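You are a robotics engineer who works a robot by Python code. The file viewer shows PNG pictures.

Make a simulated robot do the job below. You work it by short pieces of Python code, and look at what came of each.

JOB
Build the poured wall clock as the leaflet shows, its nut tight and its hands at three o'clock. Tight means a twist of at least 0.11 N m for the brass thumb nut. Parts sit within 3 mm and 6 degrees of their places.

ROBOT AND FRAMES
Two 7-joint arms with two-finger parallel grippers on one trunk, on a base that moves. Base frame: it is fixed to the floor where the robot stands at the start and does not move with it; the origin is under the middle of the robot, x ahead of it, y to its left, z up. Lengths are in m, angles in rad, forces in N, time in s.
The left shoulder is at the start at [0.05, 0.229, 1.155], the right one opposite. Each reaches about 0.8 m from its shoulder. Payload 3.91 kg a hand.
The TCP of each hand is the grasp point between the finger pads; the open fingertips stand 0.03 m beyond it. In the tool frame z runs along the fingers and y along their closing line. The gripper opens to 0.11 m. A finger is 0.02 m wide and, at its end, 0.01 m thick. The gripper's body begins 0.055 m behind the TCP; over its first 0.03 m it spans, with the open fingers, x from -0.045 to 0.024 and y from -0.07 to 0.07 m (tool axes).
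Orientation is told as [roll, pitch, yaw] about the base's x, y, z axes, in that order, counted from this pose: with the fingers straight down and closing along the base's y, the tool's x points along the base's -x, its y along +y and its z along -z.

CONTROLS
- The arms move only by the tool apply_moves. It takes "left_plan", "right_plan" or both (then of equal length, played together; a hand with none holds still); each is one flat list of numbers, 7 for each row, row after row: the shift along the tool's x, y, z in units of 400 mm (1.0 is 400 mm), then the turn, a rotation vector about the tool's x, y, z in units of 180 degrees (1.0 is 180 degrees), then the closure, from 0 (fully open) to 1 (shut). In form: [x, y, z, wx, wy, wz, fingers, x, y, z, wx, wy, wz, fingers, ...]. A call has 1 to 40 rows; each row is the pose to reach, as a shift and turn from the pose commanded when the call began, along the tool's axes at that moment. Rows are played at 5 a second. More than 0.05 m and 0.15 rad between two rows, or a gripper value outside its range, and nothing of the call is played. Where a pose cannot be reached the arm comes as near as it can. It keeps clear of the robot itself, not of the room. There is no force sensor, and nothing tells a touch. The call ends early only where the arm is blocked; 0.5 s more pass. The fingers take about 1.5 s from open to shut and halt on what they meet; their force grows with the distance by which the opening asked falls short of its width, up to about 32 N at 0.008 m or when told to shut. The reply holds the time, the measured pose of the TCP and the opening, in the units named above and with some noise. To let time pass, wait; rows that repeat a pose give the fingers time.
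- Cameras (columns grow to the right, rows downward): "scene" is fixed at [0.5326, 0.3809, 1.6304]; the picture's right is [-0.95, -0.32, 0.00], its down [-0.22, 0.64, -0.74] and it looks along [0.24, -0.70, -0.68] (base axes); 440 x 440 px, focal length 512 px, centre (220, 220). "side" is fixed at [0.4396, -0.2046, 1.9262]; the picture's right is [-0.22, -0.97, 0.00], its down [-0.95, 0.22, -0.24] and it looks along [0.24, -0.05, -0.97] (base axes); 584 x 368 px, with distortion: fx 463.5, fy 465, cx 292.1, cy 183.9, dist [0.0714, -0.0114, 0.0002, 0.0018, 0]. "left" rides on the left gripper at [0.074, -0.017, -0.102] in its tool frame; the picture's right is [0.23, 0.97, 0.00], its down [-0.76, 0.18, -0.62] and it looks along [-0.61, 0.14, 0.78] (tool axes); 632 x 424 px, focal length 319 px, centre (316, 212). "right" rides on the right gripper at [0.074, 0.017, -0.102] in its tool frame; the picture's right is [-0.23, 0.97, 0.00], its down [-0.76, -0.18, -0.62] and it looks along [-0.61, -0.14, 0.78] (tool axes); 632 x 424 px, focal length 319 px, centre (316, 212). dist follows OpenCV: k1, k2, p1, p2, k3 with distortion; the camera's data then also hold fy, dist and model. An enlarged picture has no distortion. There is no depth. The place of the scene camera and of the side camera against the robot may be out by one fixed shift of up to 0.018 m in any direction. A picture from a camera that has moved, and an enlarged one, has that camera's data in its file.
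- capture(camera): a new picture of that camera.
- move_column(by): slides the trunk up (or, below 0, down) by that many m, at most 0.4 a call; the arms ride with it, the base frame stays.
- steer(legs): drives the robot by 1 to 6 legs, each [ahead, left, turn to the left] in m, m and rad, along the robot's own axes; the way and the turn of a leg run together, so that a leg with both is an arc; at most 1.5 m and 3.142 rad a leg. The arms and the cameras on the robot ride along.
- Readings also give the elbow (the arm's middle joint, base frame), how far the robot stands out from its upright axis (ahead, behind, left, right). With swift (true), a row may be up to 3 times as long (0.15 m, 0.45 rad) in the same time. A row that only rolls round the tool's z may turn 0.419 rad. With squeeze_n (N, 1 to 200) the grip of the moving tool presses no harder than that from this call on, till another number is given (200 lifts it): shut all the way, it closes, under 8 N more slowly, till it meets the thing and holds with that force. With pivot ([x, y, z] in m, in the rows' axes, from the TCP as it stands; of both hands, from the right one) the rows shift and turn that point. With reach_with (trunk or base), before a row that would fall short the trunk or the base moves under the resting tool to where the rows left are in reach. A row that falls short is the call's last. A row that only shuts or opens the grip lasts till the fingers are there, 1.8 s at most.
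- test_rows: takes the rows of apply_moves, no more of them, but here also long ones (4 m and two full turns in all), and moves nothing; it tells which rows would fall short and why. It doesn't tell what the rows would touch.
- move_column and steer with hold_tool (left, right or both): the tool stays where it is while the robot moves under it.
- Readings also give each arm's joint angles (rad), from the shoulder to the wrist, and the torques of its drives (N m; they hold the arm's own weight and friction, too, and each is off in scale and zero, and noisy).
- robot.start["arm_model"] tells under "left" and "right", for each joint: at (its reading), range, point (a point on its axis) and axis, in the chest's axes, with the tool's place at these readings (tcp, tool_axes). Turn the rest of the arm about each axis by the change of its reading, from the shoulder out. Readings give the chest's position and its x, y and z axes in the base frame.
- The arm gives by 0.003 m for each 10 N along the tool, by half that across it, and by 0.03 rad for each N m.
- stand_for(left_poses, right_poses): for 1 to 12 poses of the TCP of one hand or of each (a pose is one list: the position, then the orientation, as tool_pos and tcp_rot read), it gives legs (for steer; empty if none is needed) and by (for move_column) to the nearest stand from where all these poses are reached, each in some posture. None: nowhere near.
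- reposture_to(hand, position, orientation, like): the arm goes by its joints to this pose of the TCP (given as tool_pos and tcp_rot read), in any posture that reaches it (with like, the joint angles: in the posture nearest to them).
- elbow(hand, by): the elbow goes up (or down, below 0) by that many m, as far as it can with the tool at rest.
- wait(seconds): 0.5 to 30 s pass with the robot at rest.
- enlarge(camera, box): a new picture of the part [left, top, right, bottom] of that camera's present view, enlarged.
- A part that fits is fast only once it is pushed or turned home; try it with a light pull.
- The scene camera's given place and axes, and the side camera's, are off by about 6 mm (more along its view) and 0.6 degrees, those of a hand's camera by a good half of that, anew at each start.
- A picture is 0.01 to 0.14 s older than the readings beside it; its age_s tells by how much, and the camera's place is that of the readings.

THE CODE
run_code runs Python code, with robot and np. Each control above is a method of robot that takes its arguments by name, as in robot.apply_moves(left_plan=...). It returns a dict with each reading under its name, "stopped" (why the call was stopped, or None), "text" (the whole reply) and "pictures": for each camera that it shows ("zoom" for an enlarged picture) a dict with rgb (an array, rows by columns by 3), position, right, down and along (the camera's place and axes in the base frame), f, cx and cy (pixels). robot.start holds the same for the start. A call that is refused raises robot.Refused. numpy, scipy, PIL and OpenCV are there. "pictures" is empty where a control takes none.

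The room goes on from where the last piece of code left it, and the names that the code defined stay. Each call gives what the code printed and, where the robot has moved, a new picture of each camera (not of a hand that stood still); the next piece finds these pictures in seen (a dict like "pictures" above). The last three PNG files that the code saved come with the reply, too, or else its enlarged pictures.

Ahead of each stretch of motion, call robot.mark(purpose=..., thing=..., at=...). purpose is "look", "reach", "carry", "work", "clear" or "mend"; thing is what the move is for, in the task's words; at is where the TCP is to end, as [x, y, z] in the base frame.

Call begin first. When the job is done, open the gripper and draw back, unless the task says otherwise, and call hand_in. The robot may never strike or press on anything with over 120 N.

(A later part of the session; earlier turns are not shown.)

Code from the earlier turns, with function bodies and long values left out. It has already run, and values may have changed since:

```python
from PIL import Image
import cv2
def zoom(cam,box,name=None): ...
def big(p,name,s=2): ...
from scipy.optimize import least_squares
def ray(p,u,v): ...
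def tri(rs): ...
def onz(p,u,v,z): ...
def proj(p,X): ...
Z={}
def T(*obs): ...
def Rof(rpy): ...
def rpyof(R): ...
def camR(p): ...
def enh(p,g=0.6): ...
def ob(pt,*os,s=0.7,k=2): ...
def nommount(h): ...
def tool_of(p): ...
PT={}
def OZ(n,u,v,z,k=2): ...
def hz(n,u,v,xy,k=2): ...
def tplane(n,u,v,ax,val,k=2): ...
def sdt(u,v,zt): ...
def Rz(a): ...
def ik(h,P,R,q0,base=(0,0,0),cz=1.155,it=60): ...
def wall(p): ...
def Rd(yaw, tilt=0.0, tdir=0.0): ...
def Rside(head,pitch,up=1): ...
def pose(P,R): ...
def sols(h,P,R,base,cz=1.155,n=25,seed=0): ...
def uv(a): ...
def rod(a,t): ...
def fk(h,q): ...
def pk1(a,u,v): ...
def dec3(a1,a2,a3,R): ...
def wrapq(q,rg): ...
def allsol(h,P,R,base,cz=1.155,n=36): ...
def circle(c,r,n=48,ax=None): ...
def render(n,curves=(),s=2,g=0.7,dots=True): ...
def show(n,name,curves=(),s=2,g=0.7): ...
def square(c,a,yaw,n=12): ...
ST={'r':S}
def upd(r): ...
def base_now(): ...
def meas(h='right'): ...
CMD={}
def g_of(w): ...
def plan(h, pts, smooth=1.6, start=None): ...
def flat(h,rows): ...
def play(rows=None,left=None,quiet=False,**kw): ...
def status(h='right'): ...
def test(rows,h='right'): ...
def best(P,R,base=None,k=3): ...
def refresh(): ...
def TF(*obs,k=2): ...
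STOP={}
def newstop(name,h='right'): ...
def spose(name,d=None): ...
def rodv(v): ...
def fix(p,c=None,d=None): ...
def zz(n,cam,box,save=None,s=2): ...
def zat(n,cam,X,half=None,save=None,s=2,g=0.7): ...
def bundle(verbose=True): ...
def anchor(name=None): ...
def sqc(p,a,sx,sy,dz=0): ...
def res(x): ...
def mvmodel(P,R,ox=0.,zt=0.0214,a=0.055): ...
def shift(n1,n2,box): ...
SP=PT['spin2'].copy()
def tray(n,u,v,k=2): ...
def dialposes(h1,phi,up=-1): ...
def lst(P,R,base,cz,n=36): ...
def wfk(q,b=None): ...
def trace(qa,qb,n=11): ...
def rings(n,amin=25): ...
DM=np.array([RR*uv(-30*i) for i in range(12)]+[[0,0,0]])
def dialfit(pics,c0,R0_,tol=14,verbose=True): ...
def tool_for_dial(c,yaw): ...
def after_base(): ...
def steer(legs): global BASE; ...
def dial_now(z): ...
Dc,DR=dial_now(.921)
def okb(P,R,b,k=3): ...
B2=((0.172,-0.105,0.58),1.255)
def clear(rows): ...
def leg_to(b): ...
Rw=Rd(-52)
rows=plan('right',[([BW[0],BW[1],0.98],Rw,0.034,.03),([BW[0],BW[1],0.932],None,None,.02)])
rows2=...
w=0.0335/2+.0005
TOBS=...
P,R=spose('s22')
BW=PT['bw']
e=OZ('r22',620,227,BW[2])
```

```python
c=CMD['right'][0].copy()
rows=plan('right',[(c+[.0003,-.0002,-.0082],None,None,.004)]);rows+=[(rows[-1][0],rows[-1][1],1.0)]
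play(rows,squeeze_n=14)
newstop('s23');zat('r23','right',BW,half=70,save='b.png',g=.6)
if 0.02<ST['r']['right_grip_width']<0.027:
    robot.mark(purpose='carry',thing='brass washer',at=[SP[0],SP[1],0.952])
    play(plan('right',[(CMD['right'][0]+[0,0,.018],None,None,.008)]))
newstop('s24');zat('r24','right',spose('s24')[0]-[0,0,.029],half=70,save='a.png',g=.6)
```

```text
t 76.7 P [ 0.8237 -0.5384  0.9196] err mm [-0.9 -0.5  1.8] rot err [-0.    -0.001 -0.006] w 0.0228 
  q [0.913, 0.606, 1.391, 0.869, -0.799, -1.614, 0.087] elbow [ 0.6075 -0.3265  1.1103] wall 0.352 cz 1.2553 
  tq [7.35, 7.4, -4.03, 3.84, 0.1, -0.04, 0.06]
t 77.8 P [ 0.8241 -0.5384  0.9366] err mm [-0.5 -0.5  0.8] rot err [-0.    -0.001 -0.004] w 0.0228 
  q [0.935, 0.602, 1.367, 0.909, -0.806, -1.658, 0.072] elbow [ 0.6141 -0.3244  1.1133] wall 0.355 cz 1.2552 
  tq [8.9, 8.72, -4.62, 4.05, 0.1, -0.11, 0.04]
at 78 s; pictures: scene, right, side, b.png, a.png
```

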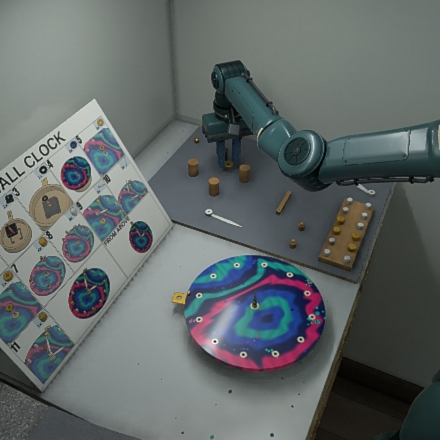

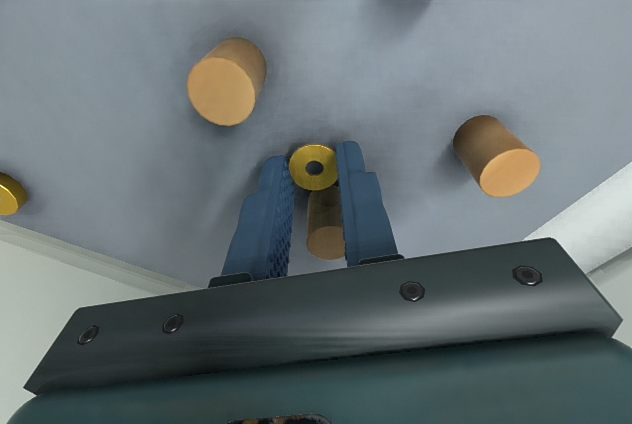

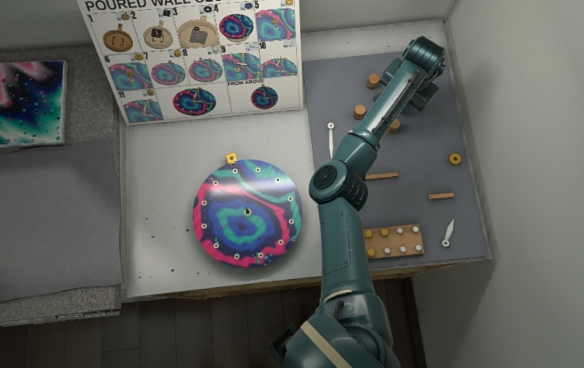

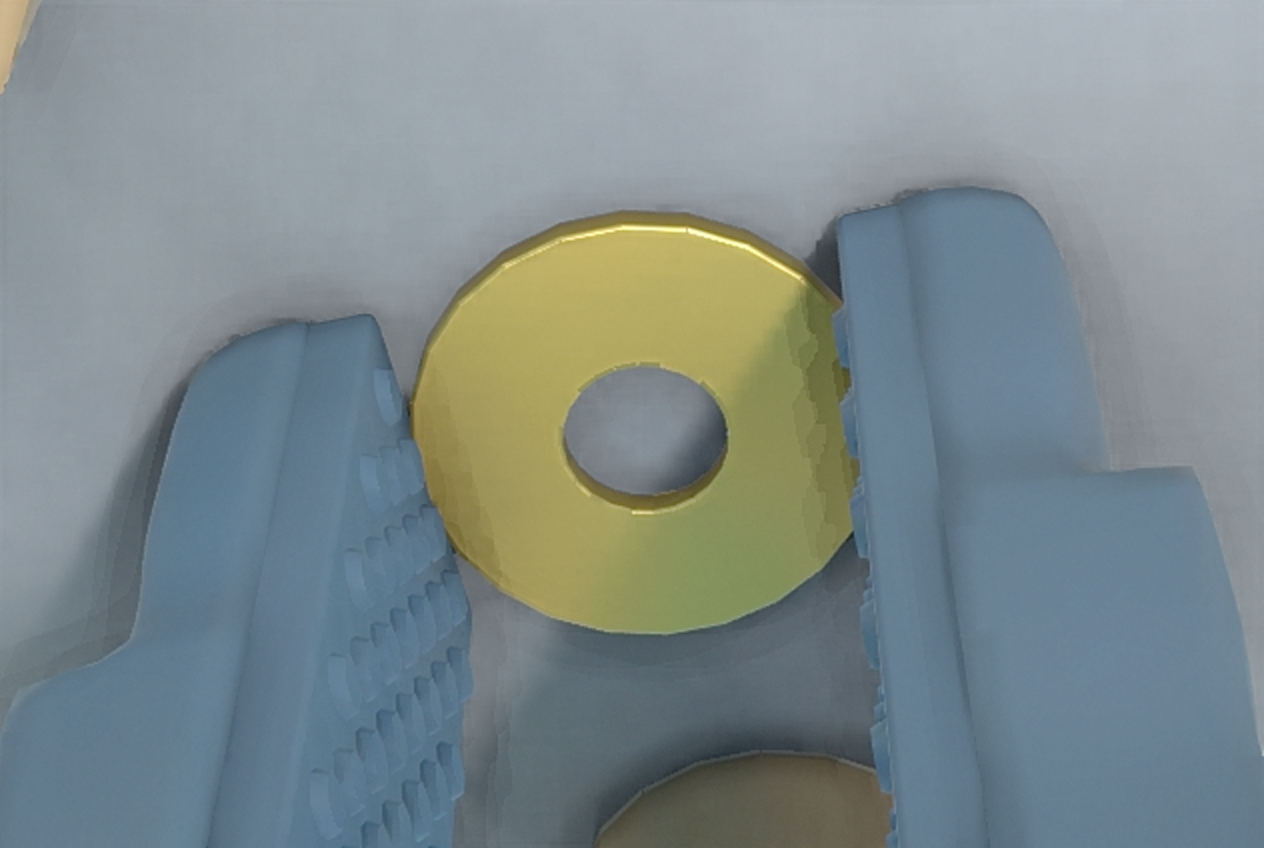

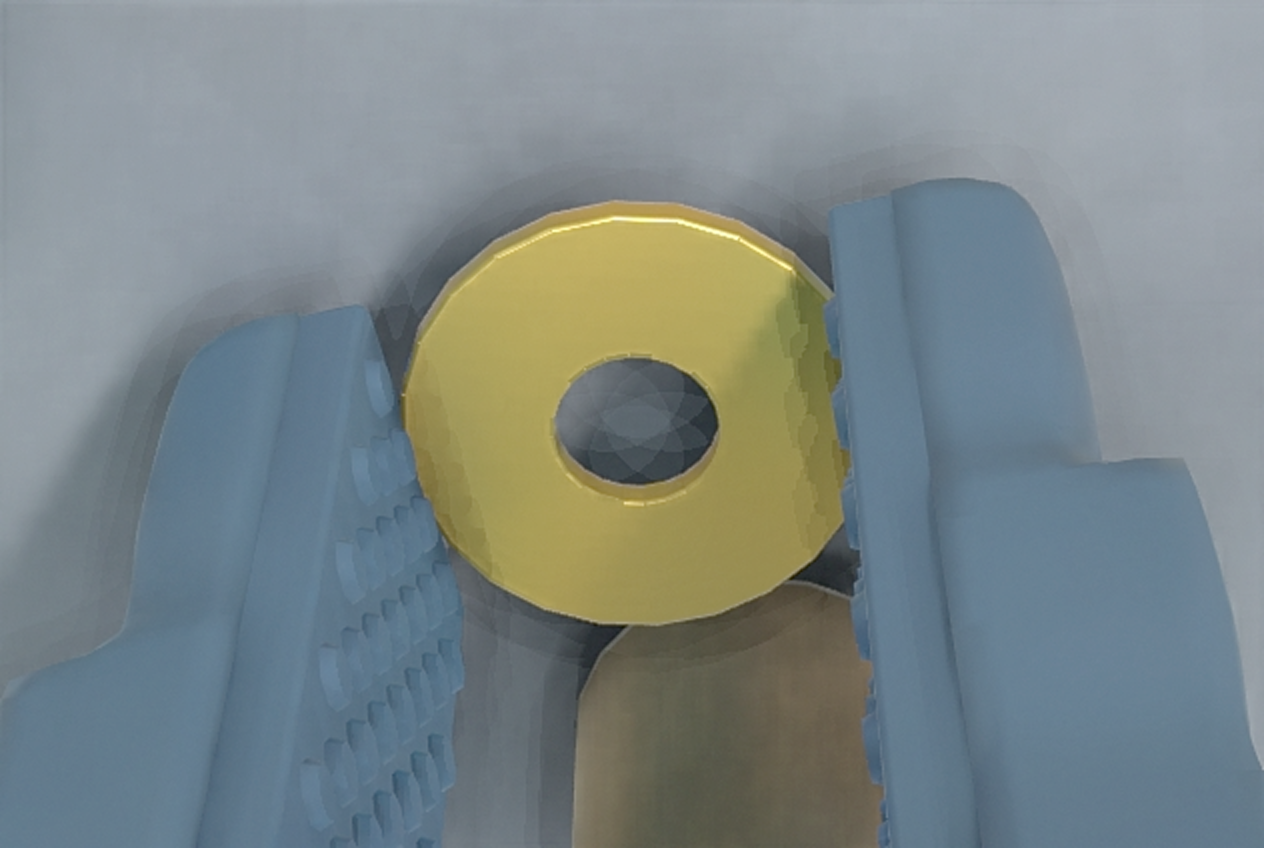

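```python
WT=tplane('r24',636,428,2,0.0284);print(WT)
c=CMD['right'][0].copy();off=Rw@WT
rows=plan('right',[([c[0],c[1],1.0],None,None,.03),([SP[0]-off[0],SP[1]-off[1],1.005],None,None,.045),([SP[0]-off[0],SP[1]-off[1],0.9925],None,None,.015)]);test(rows);play(rows)
DIAL=[Dc.copy(),DR.copy()]
def holes(): return DIAL[0]+DM@DIAL[1].T
def pnp(skip=(),verbose=True):
    st=ST['stop'];H=holes();M=[]
    full=dict(cam='right',stop=st,f=319.4,cx=316.,cy=212.)
    p=proj(fix(full),H);P,R=spose(st);camz=(H-fix(full)['position'])@fix(full)['along']
    for i in range(12):
        if i in skip or camz[i]<0.05 or not(12<p[i,0]<620 and 10<p[i,1]<(305-0.14*p[i,0])): continue
        n='_p%d'%i;zat(n,'right',H[i],half=53);d=rings(n,amin=300)
        if len(d)==0: continue
        q=proj(fix(Z[n]),H[i]);e=np.linalg.norm(d[:,:2]-q,axis=1);j=e.argmin()
        if e[j]<45: M.append((n,i,d[j,:2]))
    def cen(F,X):
        c=proj(F,circle(X,.0057,25)[:-1]).astype(np.float32);m=cv2.moments(c);return np.array([m['m10'],m['m01']])/m['m00']
    def f(d): return np.concatenate([(cen(fix(Z[n],None,d),H[i])-u)/1.0 for n,i,u in M]+[d/np.array([.0008]*3+[.001]*3)])
    r=least_squares(f,np.zeros(6),x_scale=.001,diff_step=None,loss='soft_l1',jac=lambda d:np.stack([(f(d+e*1e-4)-f(d-e*1e-4))/2e-4 for e in np.eye(6)],1));STOP[st]['d']=r.x
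    if verbose: print('pnp',[m[1] for m in M],np.round(r.fun[:-6],1),'d',np.round(r.x*1e3,1))
    return spose(st)
newstop('s25');P,R=pnp();print(P,P+R@WT-SP)
zat('r25','right',SP,half=70);show('r25','a.png',[np.array([[SP[0],SP[1],z] for z in np.linspace(.925,.9585,5)]),circle(P+R@WT,.0044,24)],g=.6)
```

```text
[0.0004 0.0001 0.0284]
every row is in reach
t 83.5 P [ 0.6475 -0.1495  0.9928] err mm [-0.6 -0.4  0.3] rot err [-0.    -0.001 -0.006] w 0.0228 
  q [0.609, 1.059, -0.679, 2.103, 1.206, -1.773, 2.297] elbow [ 0.574  -0.4358  1.1289] wall 0.239 cz 1.2539 
  tq [7.15, 5.83, 4.33, 2.07, 0.06, 0.09, 0.01]
pnp [0, 1, 2, 4, 5, 6, 11] [-1.1  0.   1.1 -1.4  5.3 -0.6  0.8  1.4 -0.9  0.3 -0.3 -0.8 -0.3  1.1] d [-0.5  0.   0.1 -0.1  2.2  0.4]
[ 0.6469 -0.1494  0.9924] [-0.0013 -0.0004  0.0055]
at 84 s; pictures: scene, right, side, a.png
```

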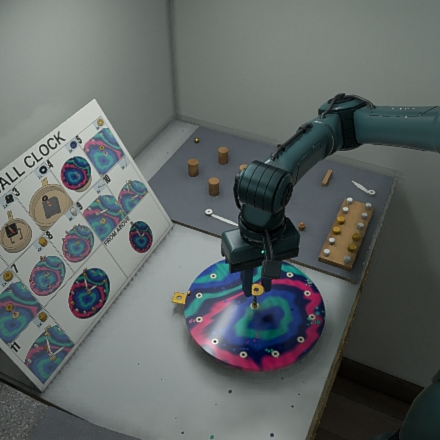

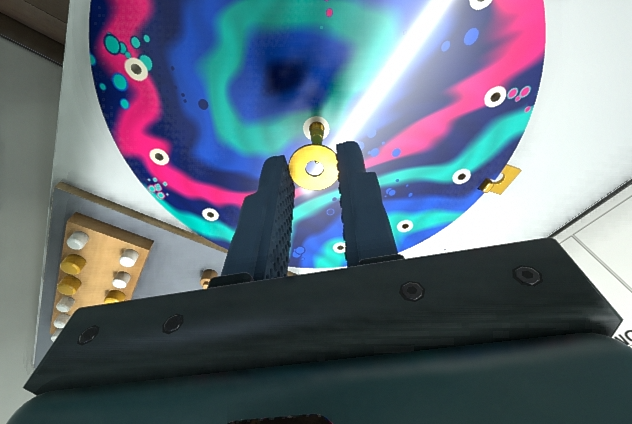

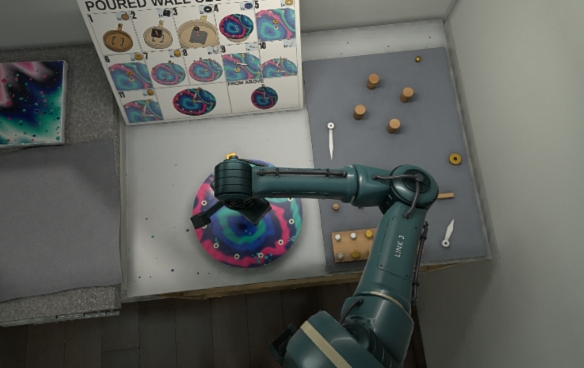

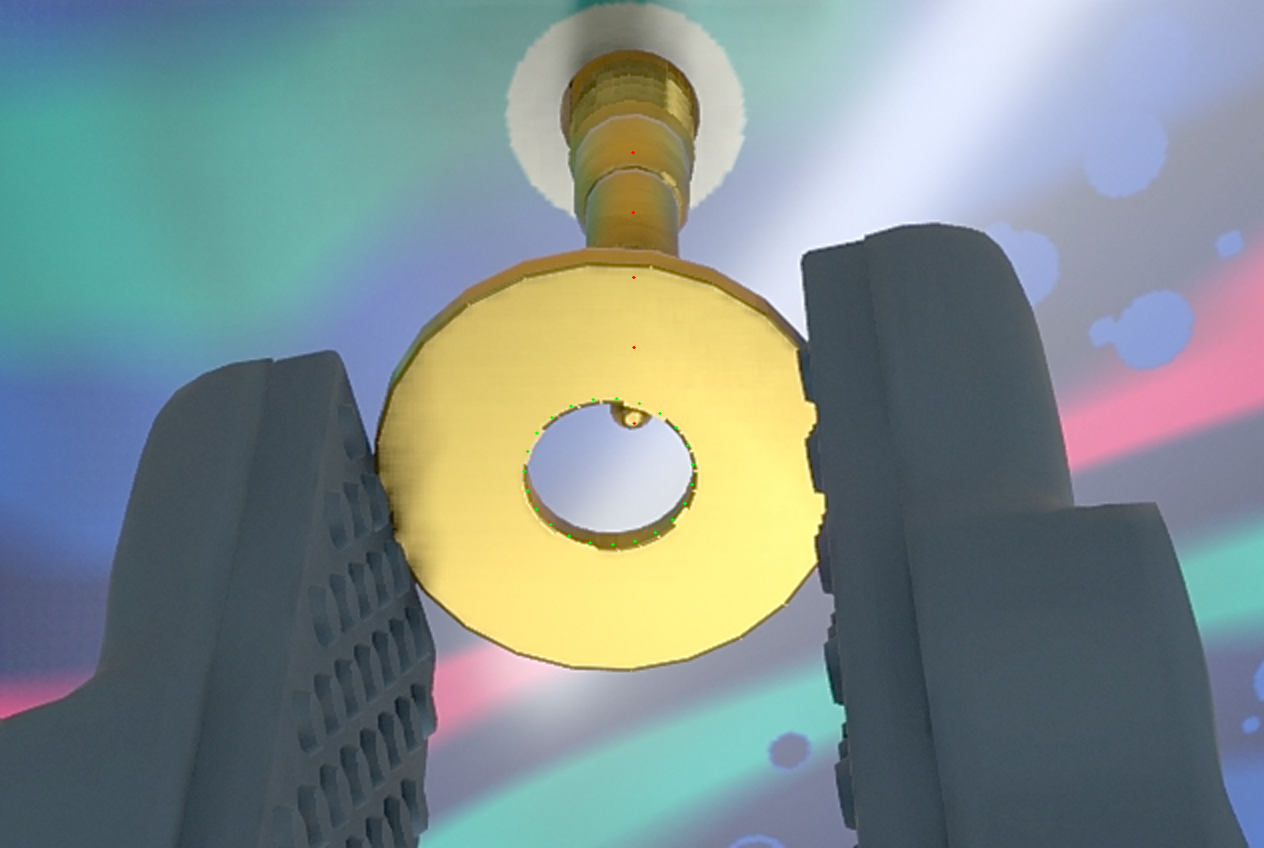

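```python
c=CMD['right'][0].copy();d=SP-(P+R@WT)
play(plan('right',[(c+[d[0],d[1],-.006],None,None,.008),(c+[d[0],d[1],0.9578-P[2]],None,None,.012)]))
newstop('s26');P,R=pnp();print(P,P+R@WT-SP)
zat('r26','right',[SP[0],SP[1],.93],half=70);show('r26','a.png',[np.array([[SP[0],SP[1],z] for z in np.linspace(.925,.9585,5)])],g=.6)
```

```text
t 85.0 P [ 0.6489 -0.1483  0.9574] err mm [-0.6  0.4 -0.5] rot err [-0.    -0.001 -0.006] w 0.0228 
  q [0.546, 1.044, -0.714, 2.059, 1.131, -1.693, 2.269] elbow [ 0.5675 -0.4379  1.1214] wall 0.236 cz 1.2538 
  tq [7.22, 6.52, 4.24, 2.64, 0.01, -0.16, 0.09]
pnp [0, 4, 5, 6, 11] [-1.  -1.3  1.9  1.1 -0.3  0.5 -0.2 -0.8  0.2  0.4] d [-1.7 -0.4  0.4 -0.4  1.6  0.2]
[ 0.6485 -0.1487  0.9575] [ 0.0003  0.0003 -0.0294]
at 85 s; pictures: scene, right, side, a.png
```

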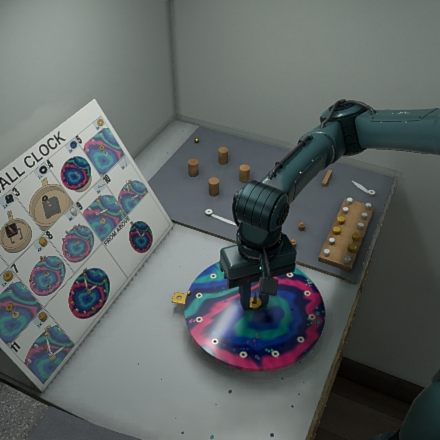

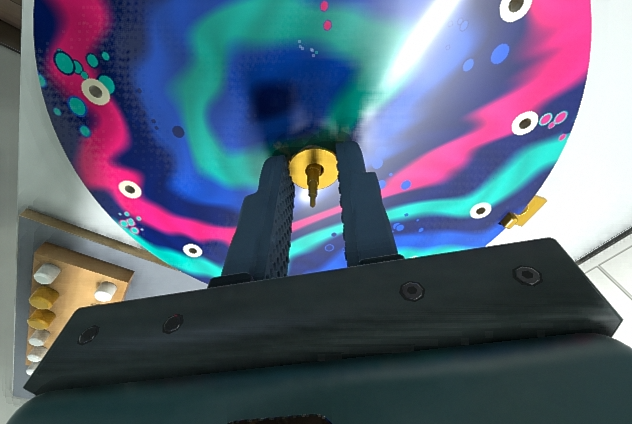

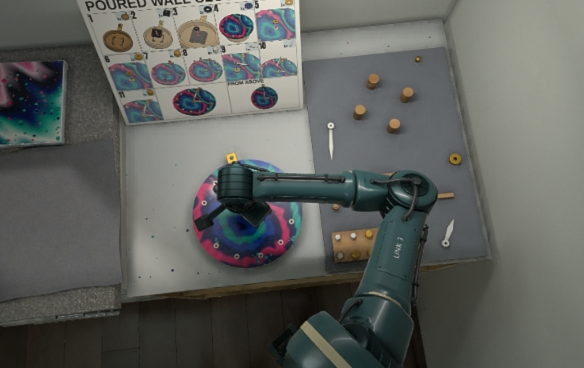

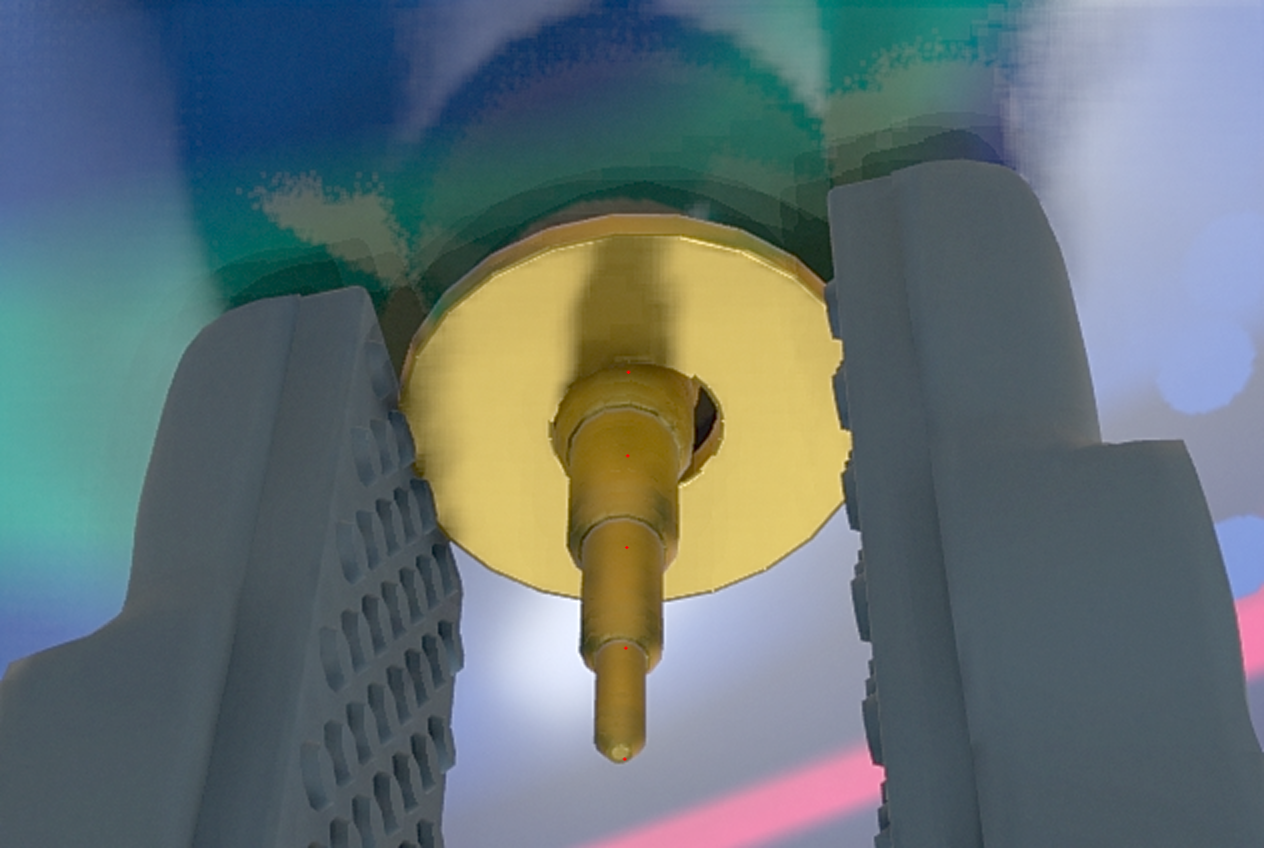

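```python
c=CMD['right'][0].copy();d=Rw@np.array([0,-.0007,0])
rows=plan('right',[(c+d+[0,0,-.0005],None,None,.002),(c+d+[0,0,-.0058],None,None,.003)])
play(rows,quiet=True)
newstop('s27');P,R=pnp();print(P);zat('r27','right',[SP[0],SP[1],.925],half=70,save='b.png',g=.6)
play([(CMD['right'][0],CMD['right'][1],g_of(0.038))])
newstop('s28');zat('r28','right',[SP[0],SP[1],.925],half=70,save='a.png',g=.6);zat('sc28','scene',[SP[0],SP[1],.925],half=25,save='c.png',g=.6)
```

```text
pnp [0, 4, 5, 6, 11] [-1.1 -1.5  1.9  1.4 -0.5  0.5  0.  -1.3  0.3  0.8] d [-0.5 -0.3  0.5 -0.4  0.9 -0.4]
[ 0.6478 -0.1491  0.9522]
t 86.5 P [ 0.6486 -0.1495  0.953 ] err mm [-0.3 -0.4  0.9] rot err [-0.001 -0.001 -0.004] w 0.0377 
  q [0.532, 1.047, -0.716, 2.056, 1.122, -1.677, 2.264] elbow [ 0.5656 -0.4384  1.12  ] wall 0.236 cz 1.2539 
  tq [6.48, 6.81, 3.28, 2.47, 0.12, -0.07, 0.06]
at 87 s; pictures: scene, right, side, b.png, a.png, c.png
```

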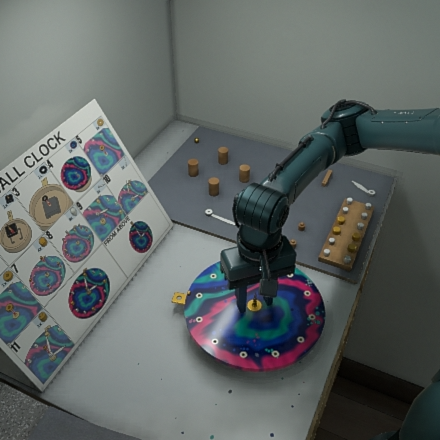

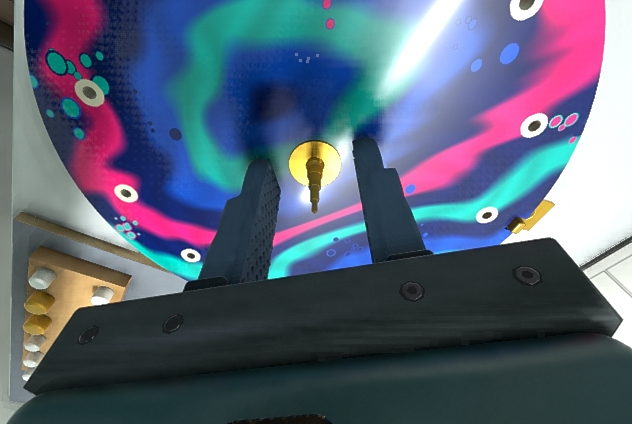

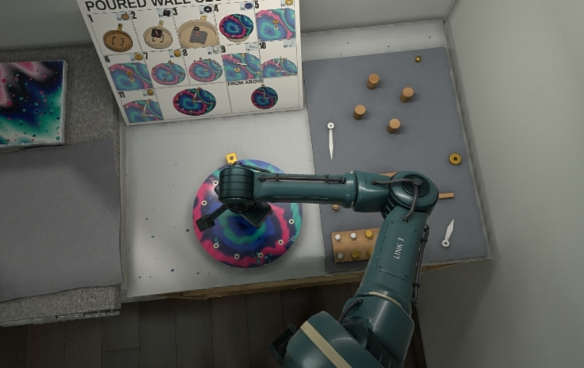

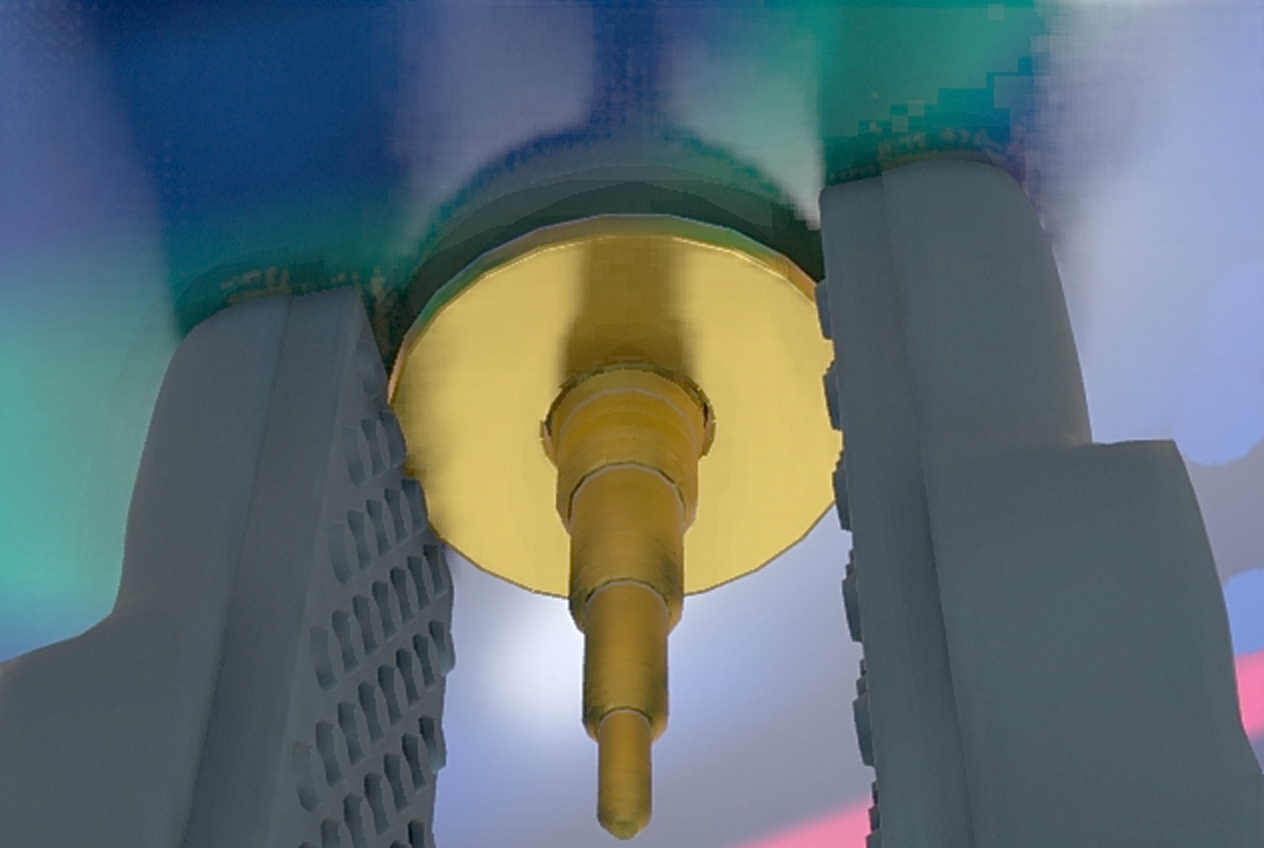

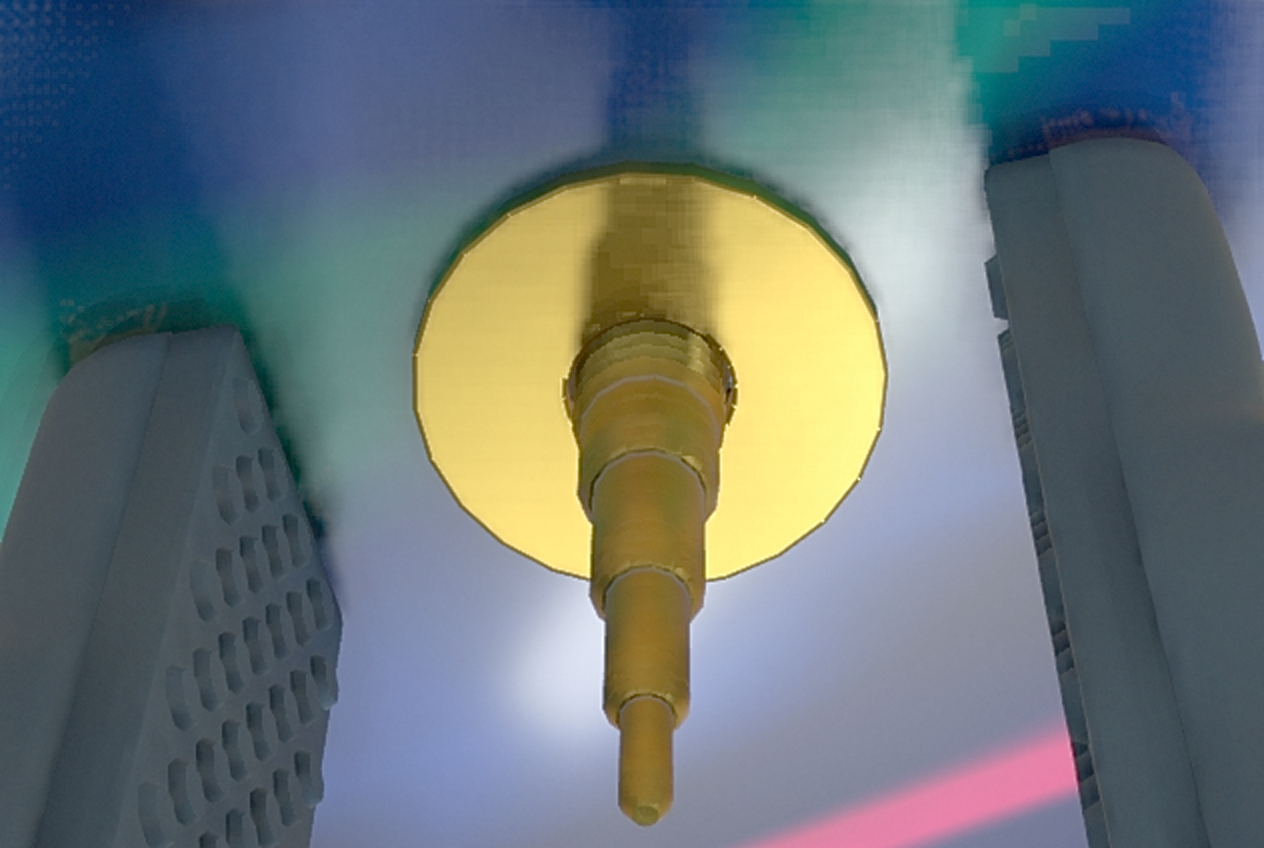

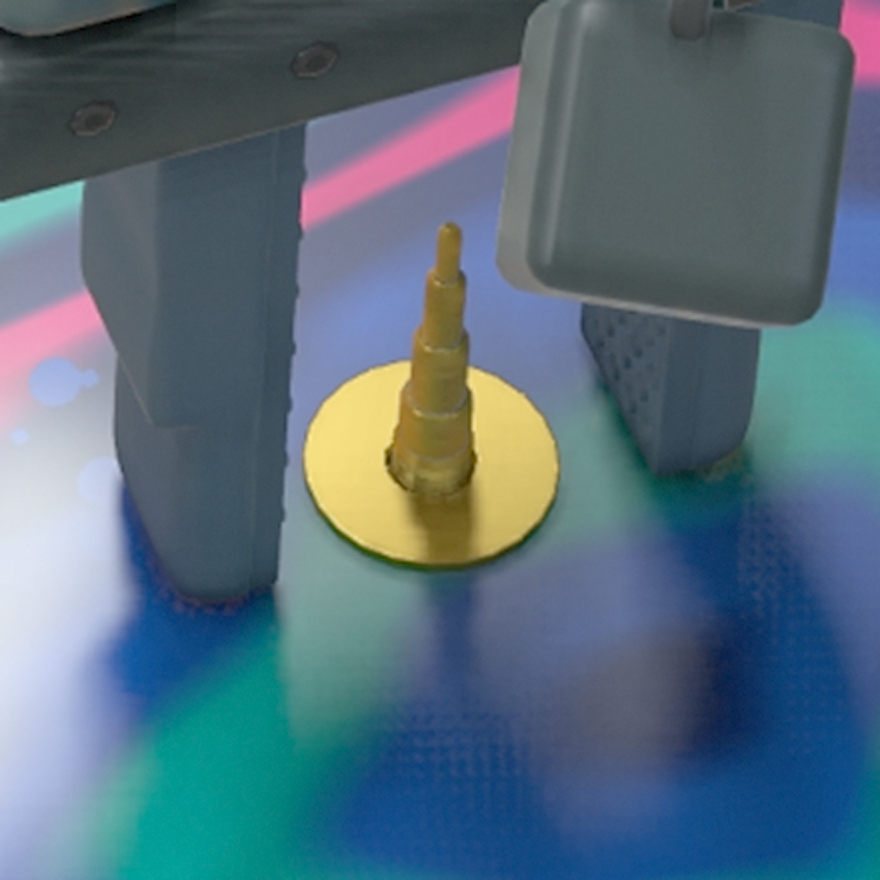

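```python
zz('t1','scene',[140,30,240,130]);zz('t2','side',[410,0,508,61])
def st(n,name):
    a=Z[n]['rgb'].astype(float).mean(2);lo,hi=np.percentile(a,[2,90]);a=np.clip((a-lo)/(hi-lo),0,1)*255
    Image.fromarray(cv2.resize(a.astype(np.uint8),None,fx=2,fy=2,interpolation=cv2.INTER_CUBIC)).save(name)
st('t1','a.png');st('t2','b.png')
zat('sdN','side',PT['nut'],half=30,save='c.png')
```

```text
at 87 s; pictures: a.png, b.png, c.png
```

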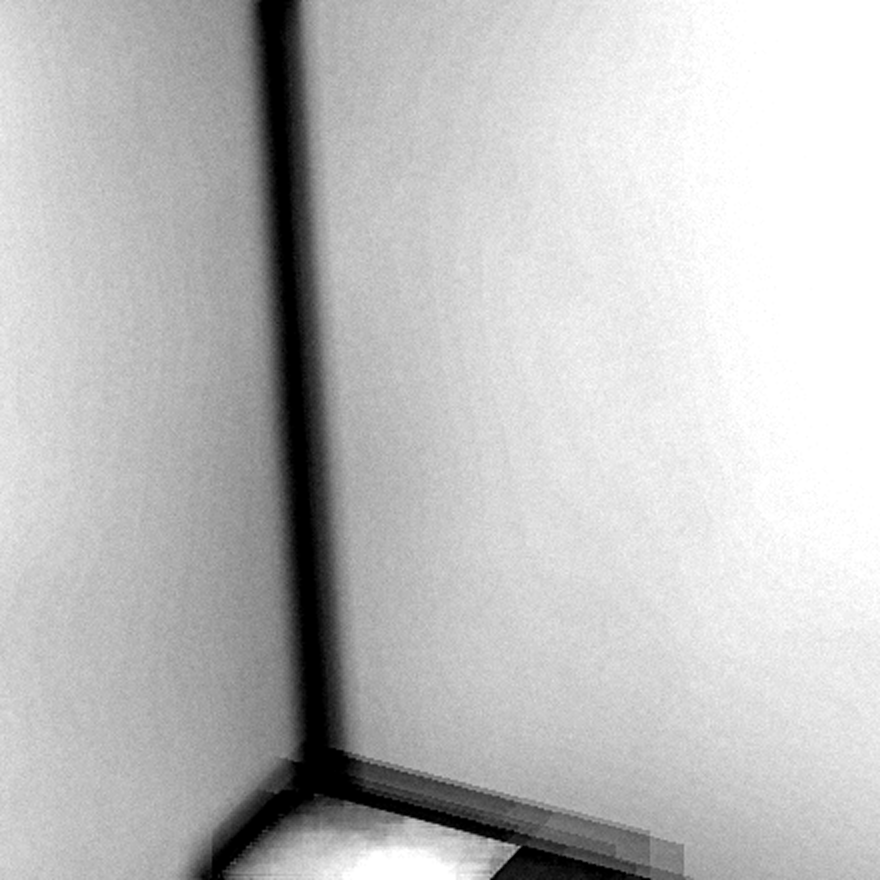

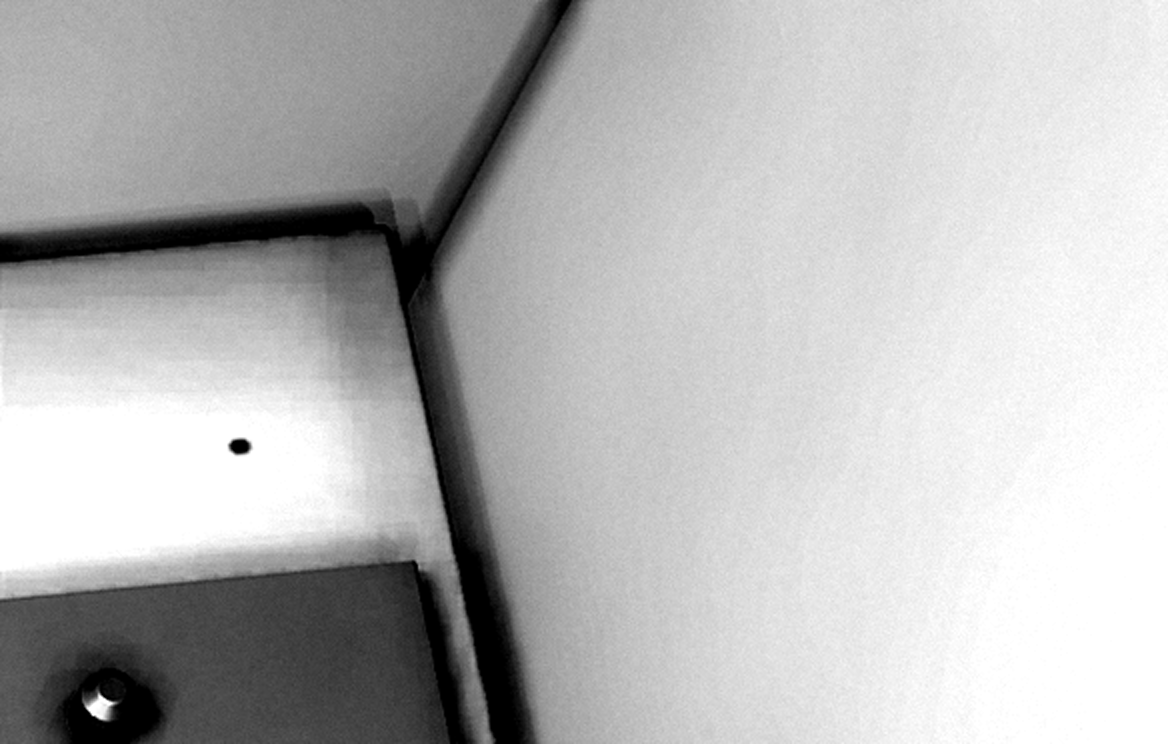

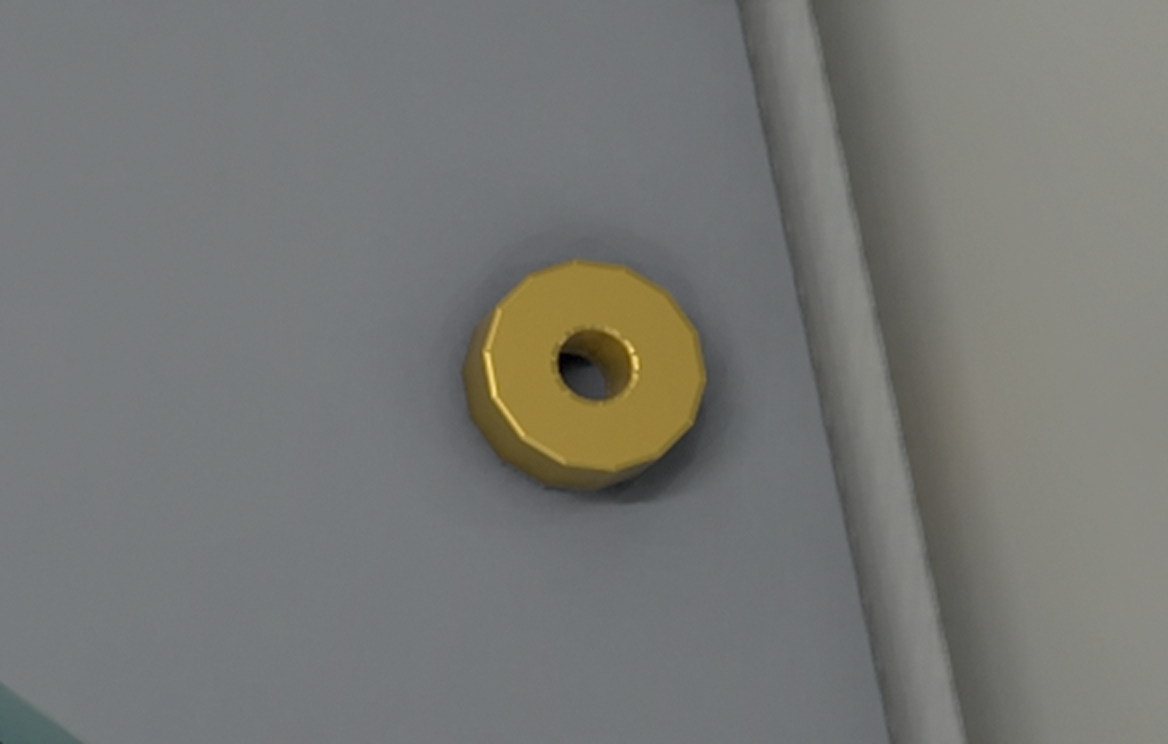

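```python
def l2(n,u,v):
    o,d=ray(fix(Z[n]),u/2,v/2);return o[:2],d[:2]/np.linalg.norm(d[:2])
for a in [(279,5),(316,740)]:
  for b in [(574,0),(428,272)]:
    (o1,d1),(o2,d2)=l2('t1',*a),l2('t2',*b);t=np.linalg.solve(np.c_[d1,-d2],o2-o1);X=o1+d1*t[0];print(X,wall(X))
print('table corner',OZ('t2',388,234,.88),'edge',OZ('sdN',812,0,.88),OZ('sdN',963,740,.88),wall(OZ('sdN',880,370,.88)))
V=np.array([OZ('sdN',*p,0.8968) for p in [(578,262),(627,267),(669,293),(697,333),(706,379),(693,423),(660,458),(615,472),(566,464),(524,435),(495,396),(486,352),(498,308),(531,275)]])
NC=V.mean(0);an=np.degrees(np.arctan2(V[:,1]-NC[1],V[:,0]-NC[0]));print(NC,np.linalg.norm(V-NC,axis=1).mean(),np.round(an,1),wall(NC))
```

```text
[ 1.0345 -0.7301] 0.0022945617518729845
[ 1.0346 -0.7304] 0.0020481188806718738
[ 1.0396 -0.7347] -0.0016047014220224969
[ 1.0397 -0.7349] -0.0018542014925421978
table corner [ 1.0335 -0.7148  0.88  ] edge [ 0.7161 -0.6803  0.88  ] [ 0.6245 -0.6697  0.88  ] 0.014193823729293134
[ 0.6738 -0.6343  0.8968] 0.012800123272242633 [  -7.7  -33.4  -58.7  -84.2 -109.8 -135.7 -162.5  172.4  147.   120.7   94.9   70.4   44.8   18.7] 0.054119015681509564
at 87 s; pictures: none, as the robot has not moved
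```

```python
Rn=Rd(-84.5,8,-84.5);NC=np.array([0.6739,-0.6338,0.894])
Pn=NC+0.0034*Rn[:,2]-0.03*Rn[:,2];print(Pn)
c=CMD['right'][0].copy()
robot.mark(purpose='reach',thing='brass thumb nut',at=list(map(float,Pn)))
rows=plan('right',[([c[0],c[1],1.012],None,None,.03),(Pn-0.09*Rn[:,2]+[0,.01,0],Rn,0.04,.045),(Pn-0.016*Rn[:,2],None,None,.022)])
lo,wl=clear(rows);test(rows)
play(rows)
newstop('s29');zat('r29','right',NC,half=70,save='a.png',g=.6);zat('sc29','scene',NC+[0,0,.1],half=90,save='b.png',g=.6)
```

```text
[ 0.6735 -0.6301  0.9203]
lowest 0.905 wall 0.018 wrist z 1.124 wrist wall 0.086
every row is in reach
t 90.5 P [ 0.6734 -0.6285  0.9354] err mm [ 0.1 -0.6 -0.8] rot err [-0.004  0.002 -0.001] w 0.0402 
  q [0.543, 1.941, -1.525, 1.449, 1.991, -0.724, 1.443] elbow [ 0.4635 -0.5462  1.3365] wall 0.116 cz 1.2544 
  tq [-0.01, 13.17, 2.3, -2.12, 0.06, 0.08, 0.06]
at 91 s; pictures: scene, right, side, a.png, b.png
```

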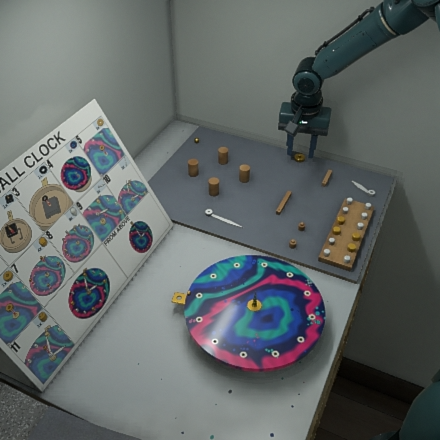

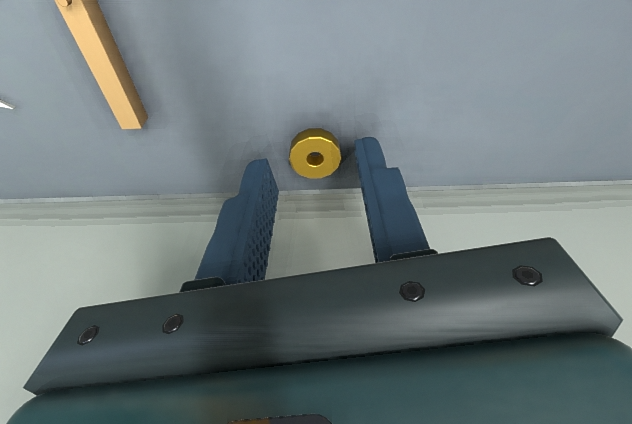

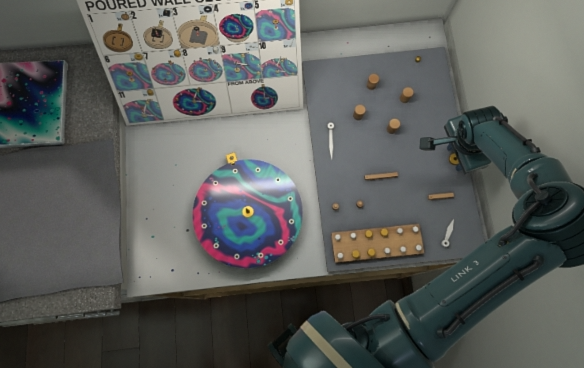

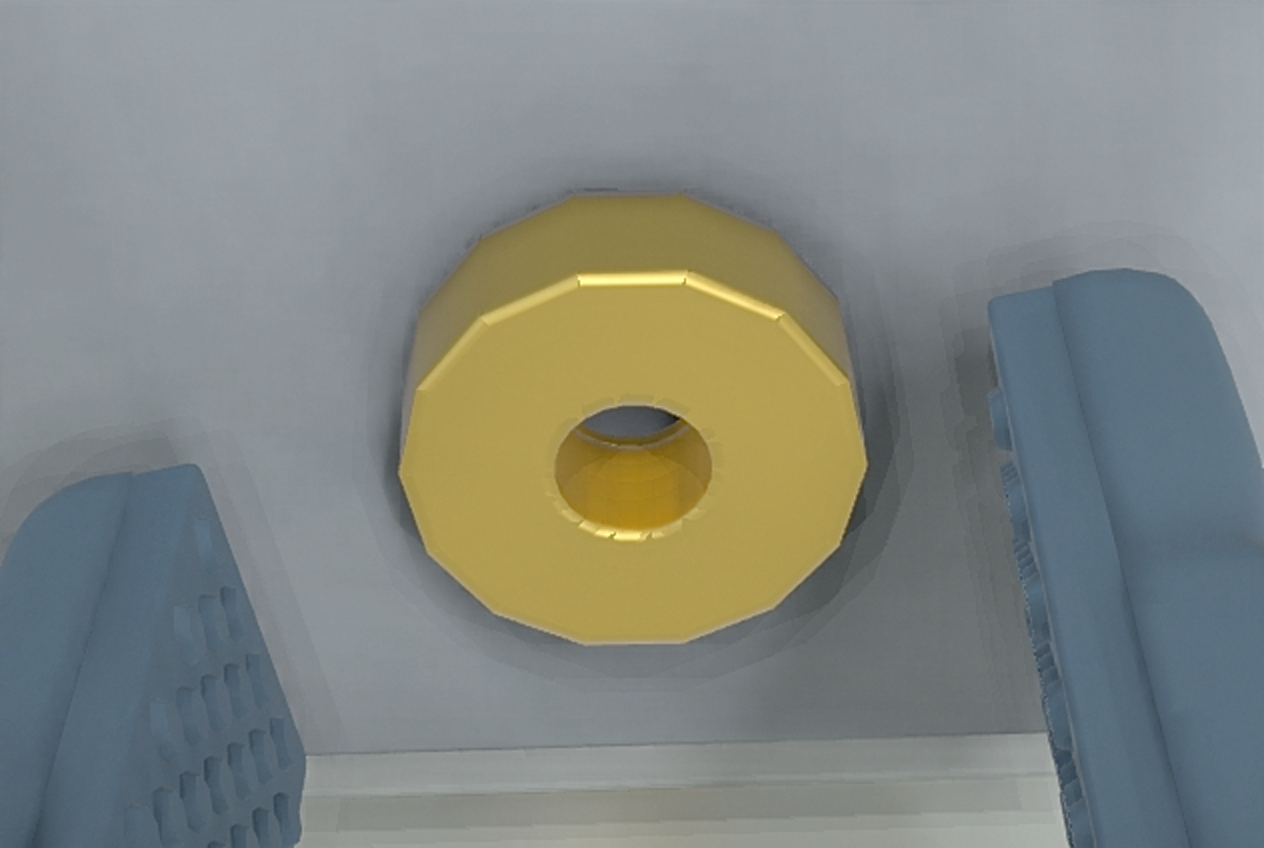

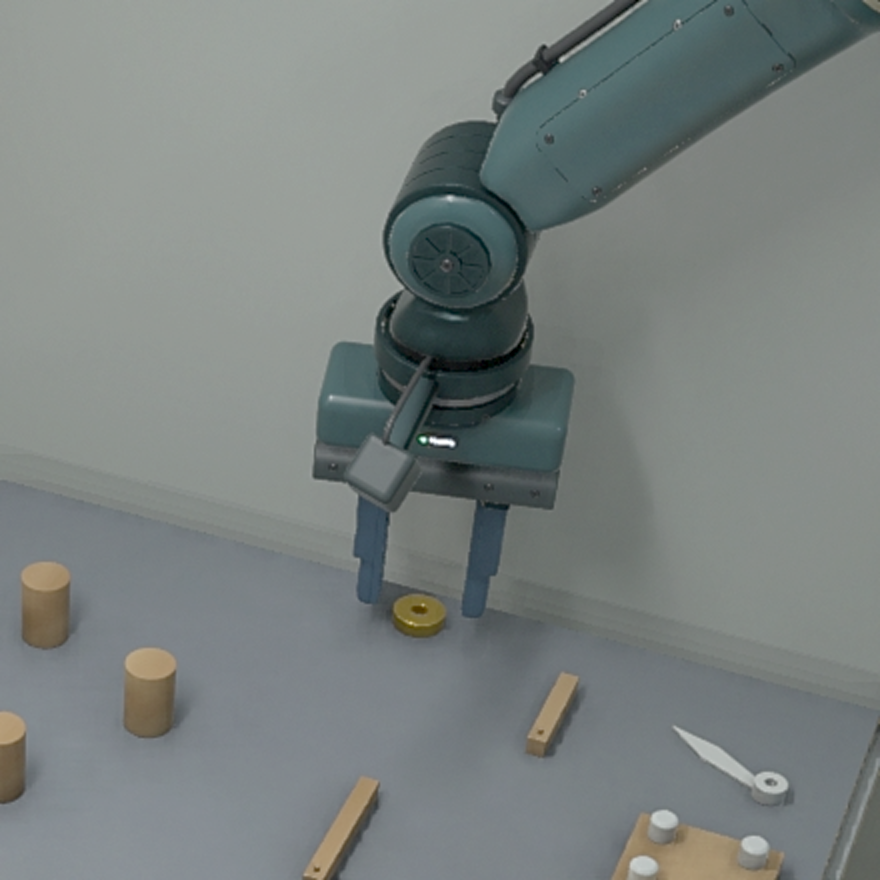

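```python
P,R=spose('s29');n1=OZ('r29',633,467,0.8972);print(n1,P,np.linalg.norm(OZ('r29',399,472,.8972)-OZ('r29',868,464,.8972)),np.linalg.norm(OZ('r29',555,467,.8972)-OZ('r29',711,467,.8972)))
e=OZ('r29',632,277,.8972);print(hz('r29',629,193,e[:2]))
Dc,DR=dial_now(.921);DIAL=[Dc.copy(),DR.copy()]
d=n1-NC;c=CMD['right'][0].copy();tgt=Pn+[d[0],d[1],0]+(c-P)
rows=plan('right',[(tgt,None,0.034,.008)]);rows+=[(rows[-1][0],rows[-1][1],1.0)]
play(rows,squeeze_n=15)
newstop('s30');zat('r30','right',NC,half=70,save='a.png',g=.6);print(spose('s30')[0])
```

```text
[ 0.6737 -0.6343  0.8972] [ 0.6729 -0.6283  0.9358] 0.02588335958295576 0.008608536989076897
[ 0.6753 -0.6222  0.8892]
dial [ 0.6476 -0.1482  0.9211] normal [0.0012 0.0007 1.    ] yaw 5.58 n {'sdD': 10, 'scD': 9} rms 0.26
off mm [-0.37  0.45]
t 92.5 P [ 0.673  -0.631   0.9226] err mm [-0.7 -0.8  1.8] rot err [-0.003 -0.    -0.001] w 0.0249 
  q [0.545, 1.908, -1.552, 1.421, 2.0, -0.698, 1.435] elbow [ 0.4687 -0.5479  1.3244] wall 0.115 cz 1.2544 
  tq [-0.38, 13.21, 2.2, -2.26, 0.07, -0.01, 0.05]
[ 0.6733 -0.6307  0.9221]
at 93 s; pictures: scene, right, side, a.png
```

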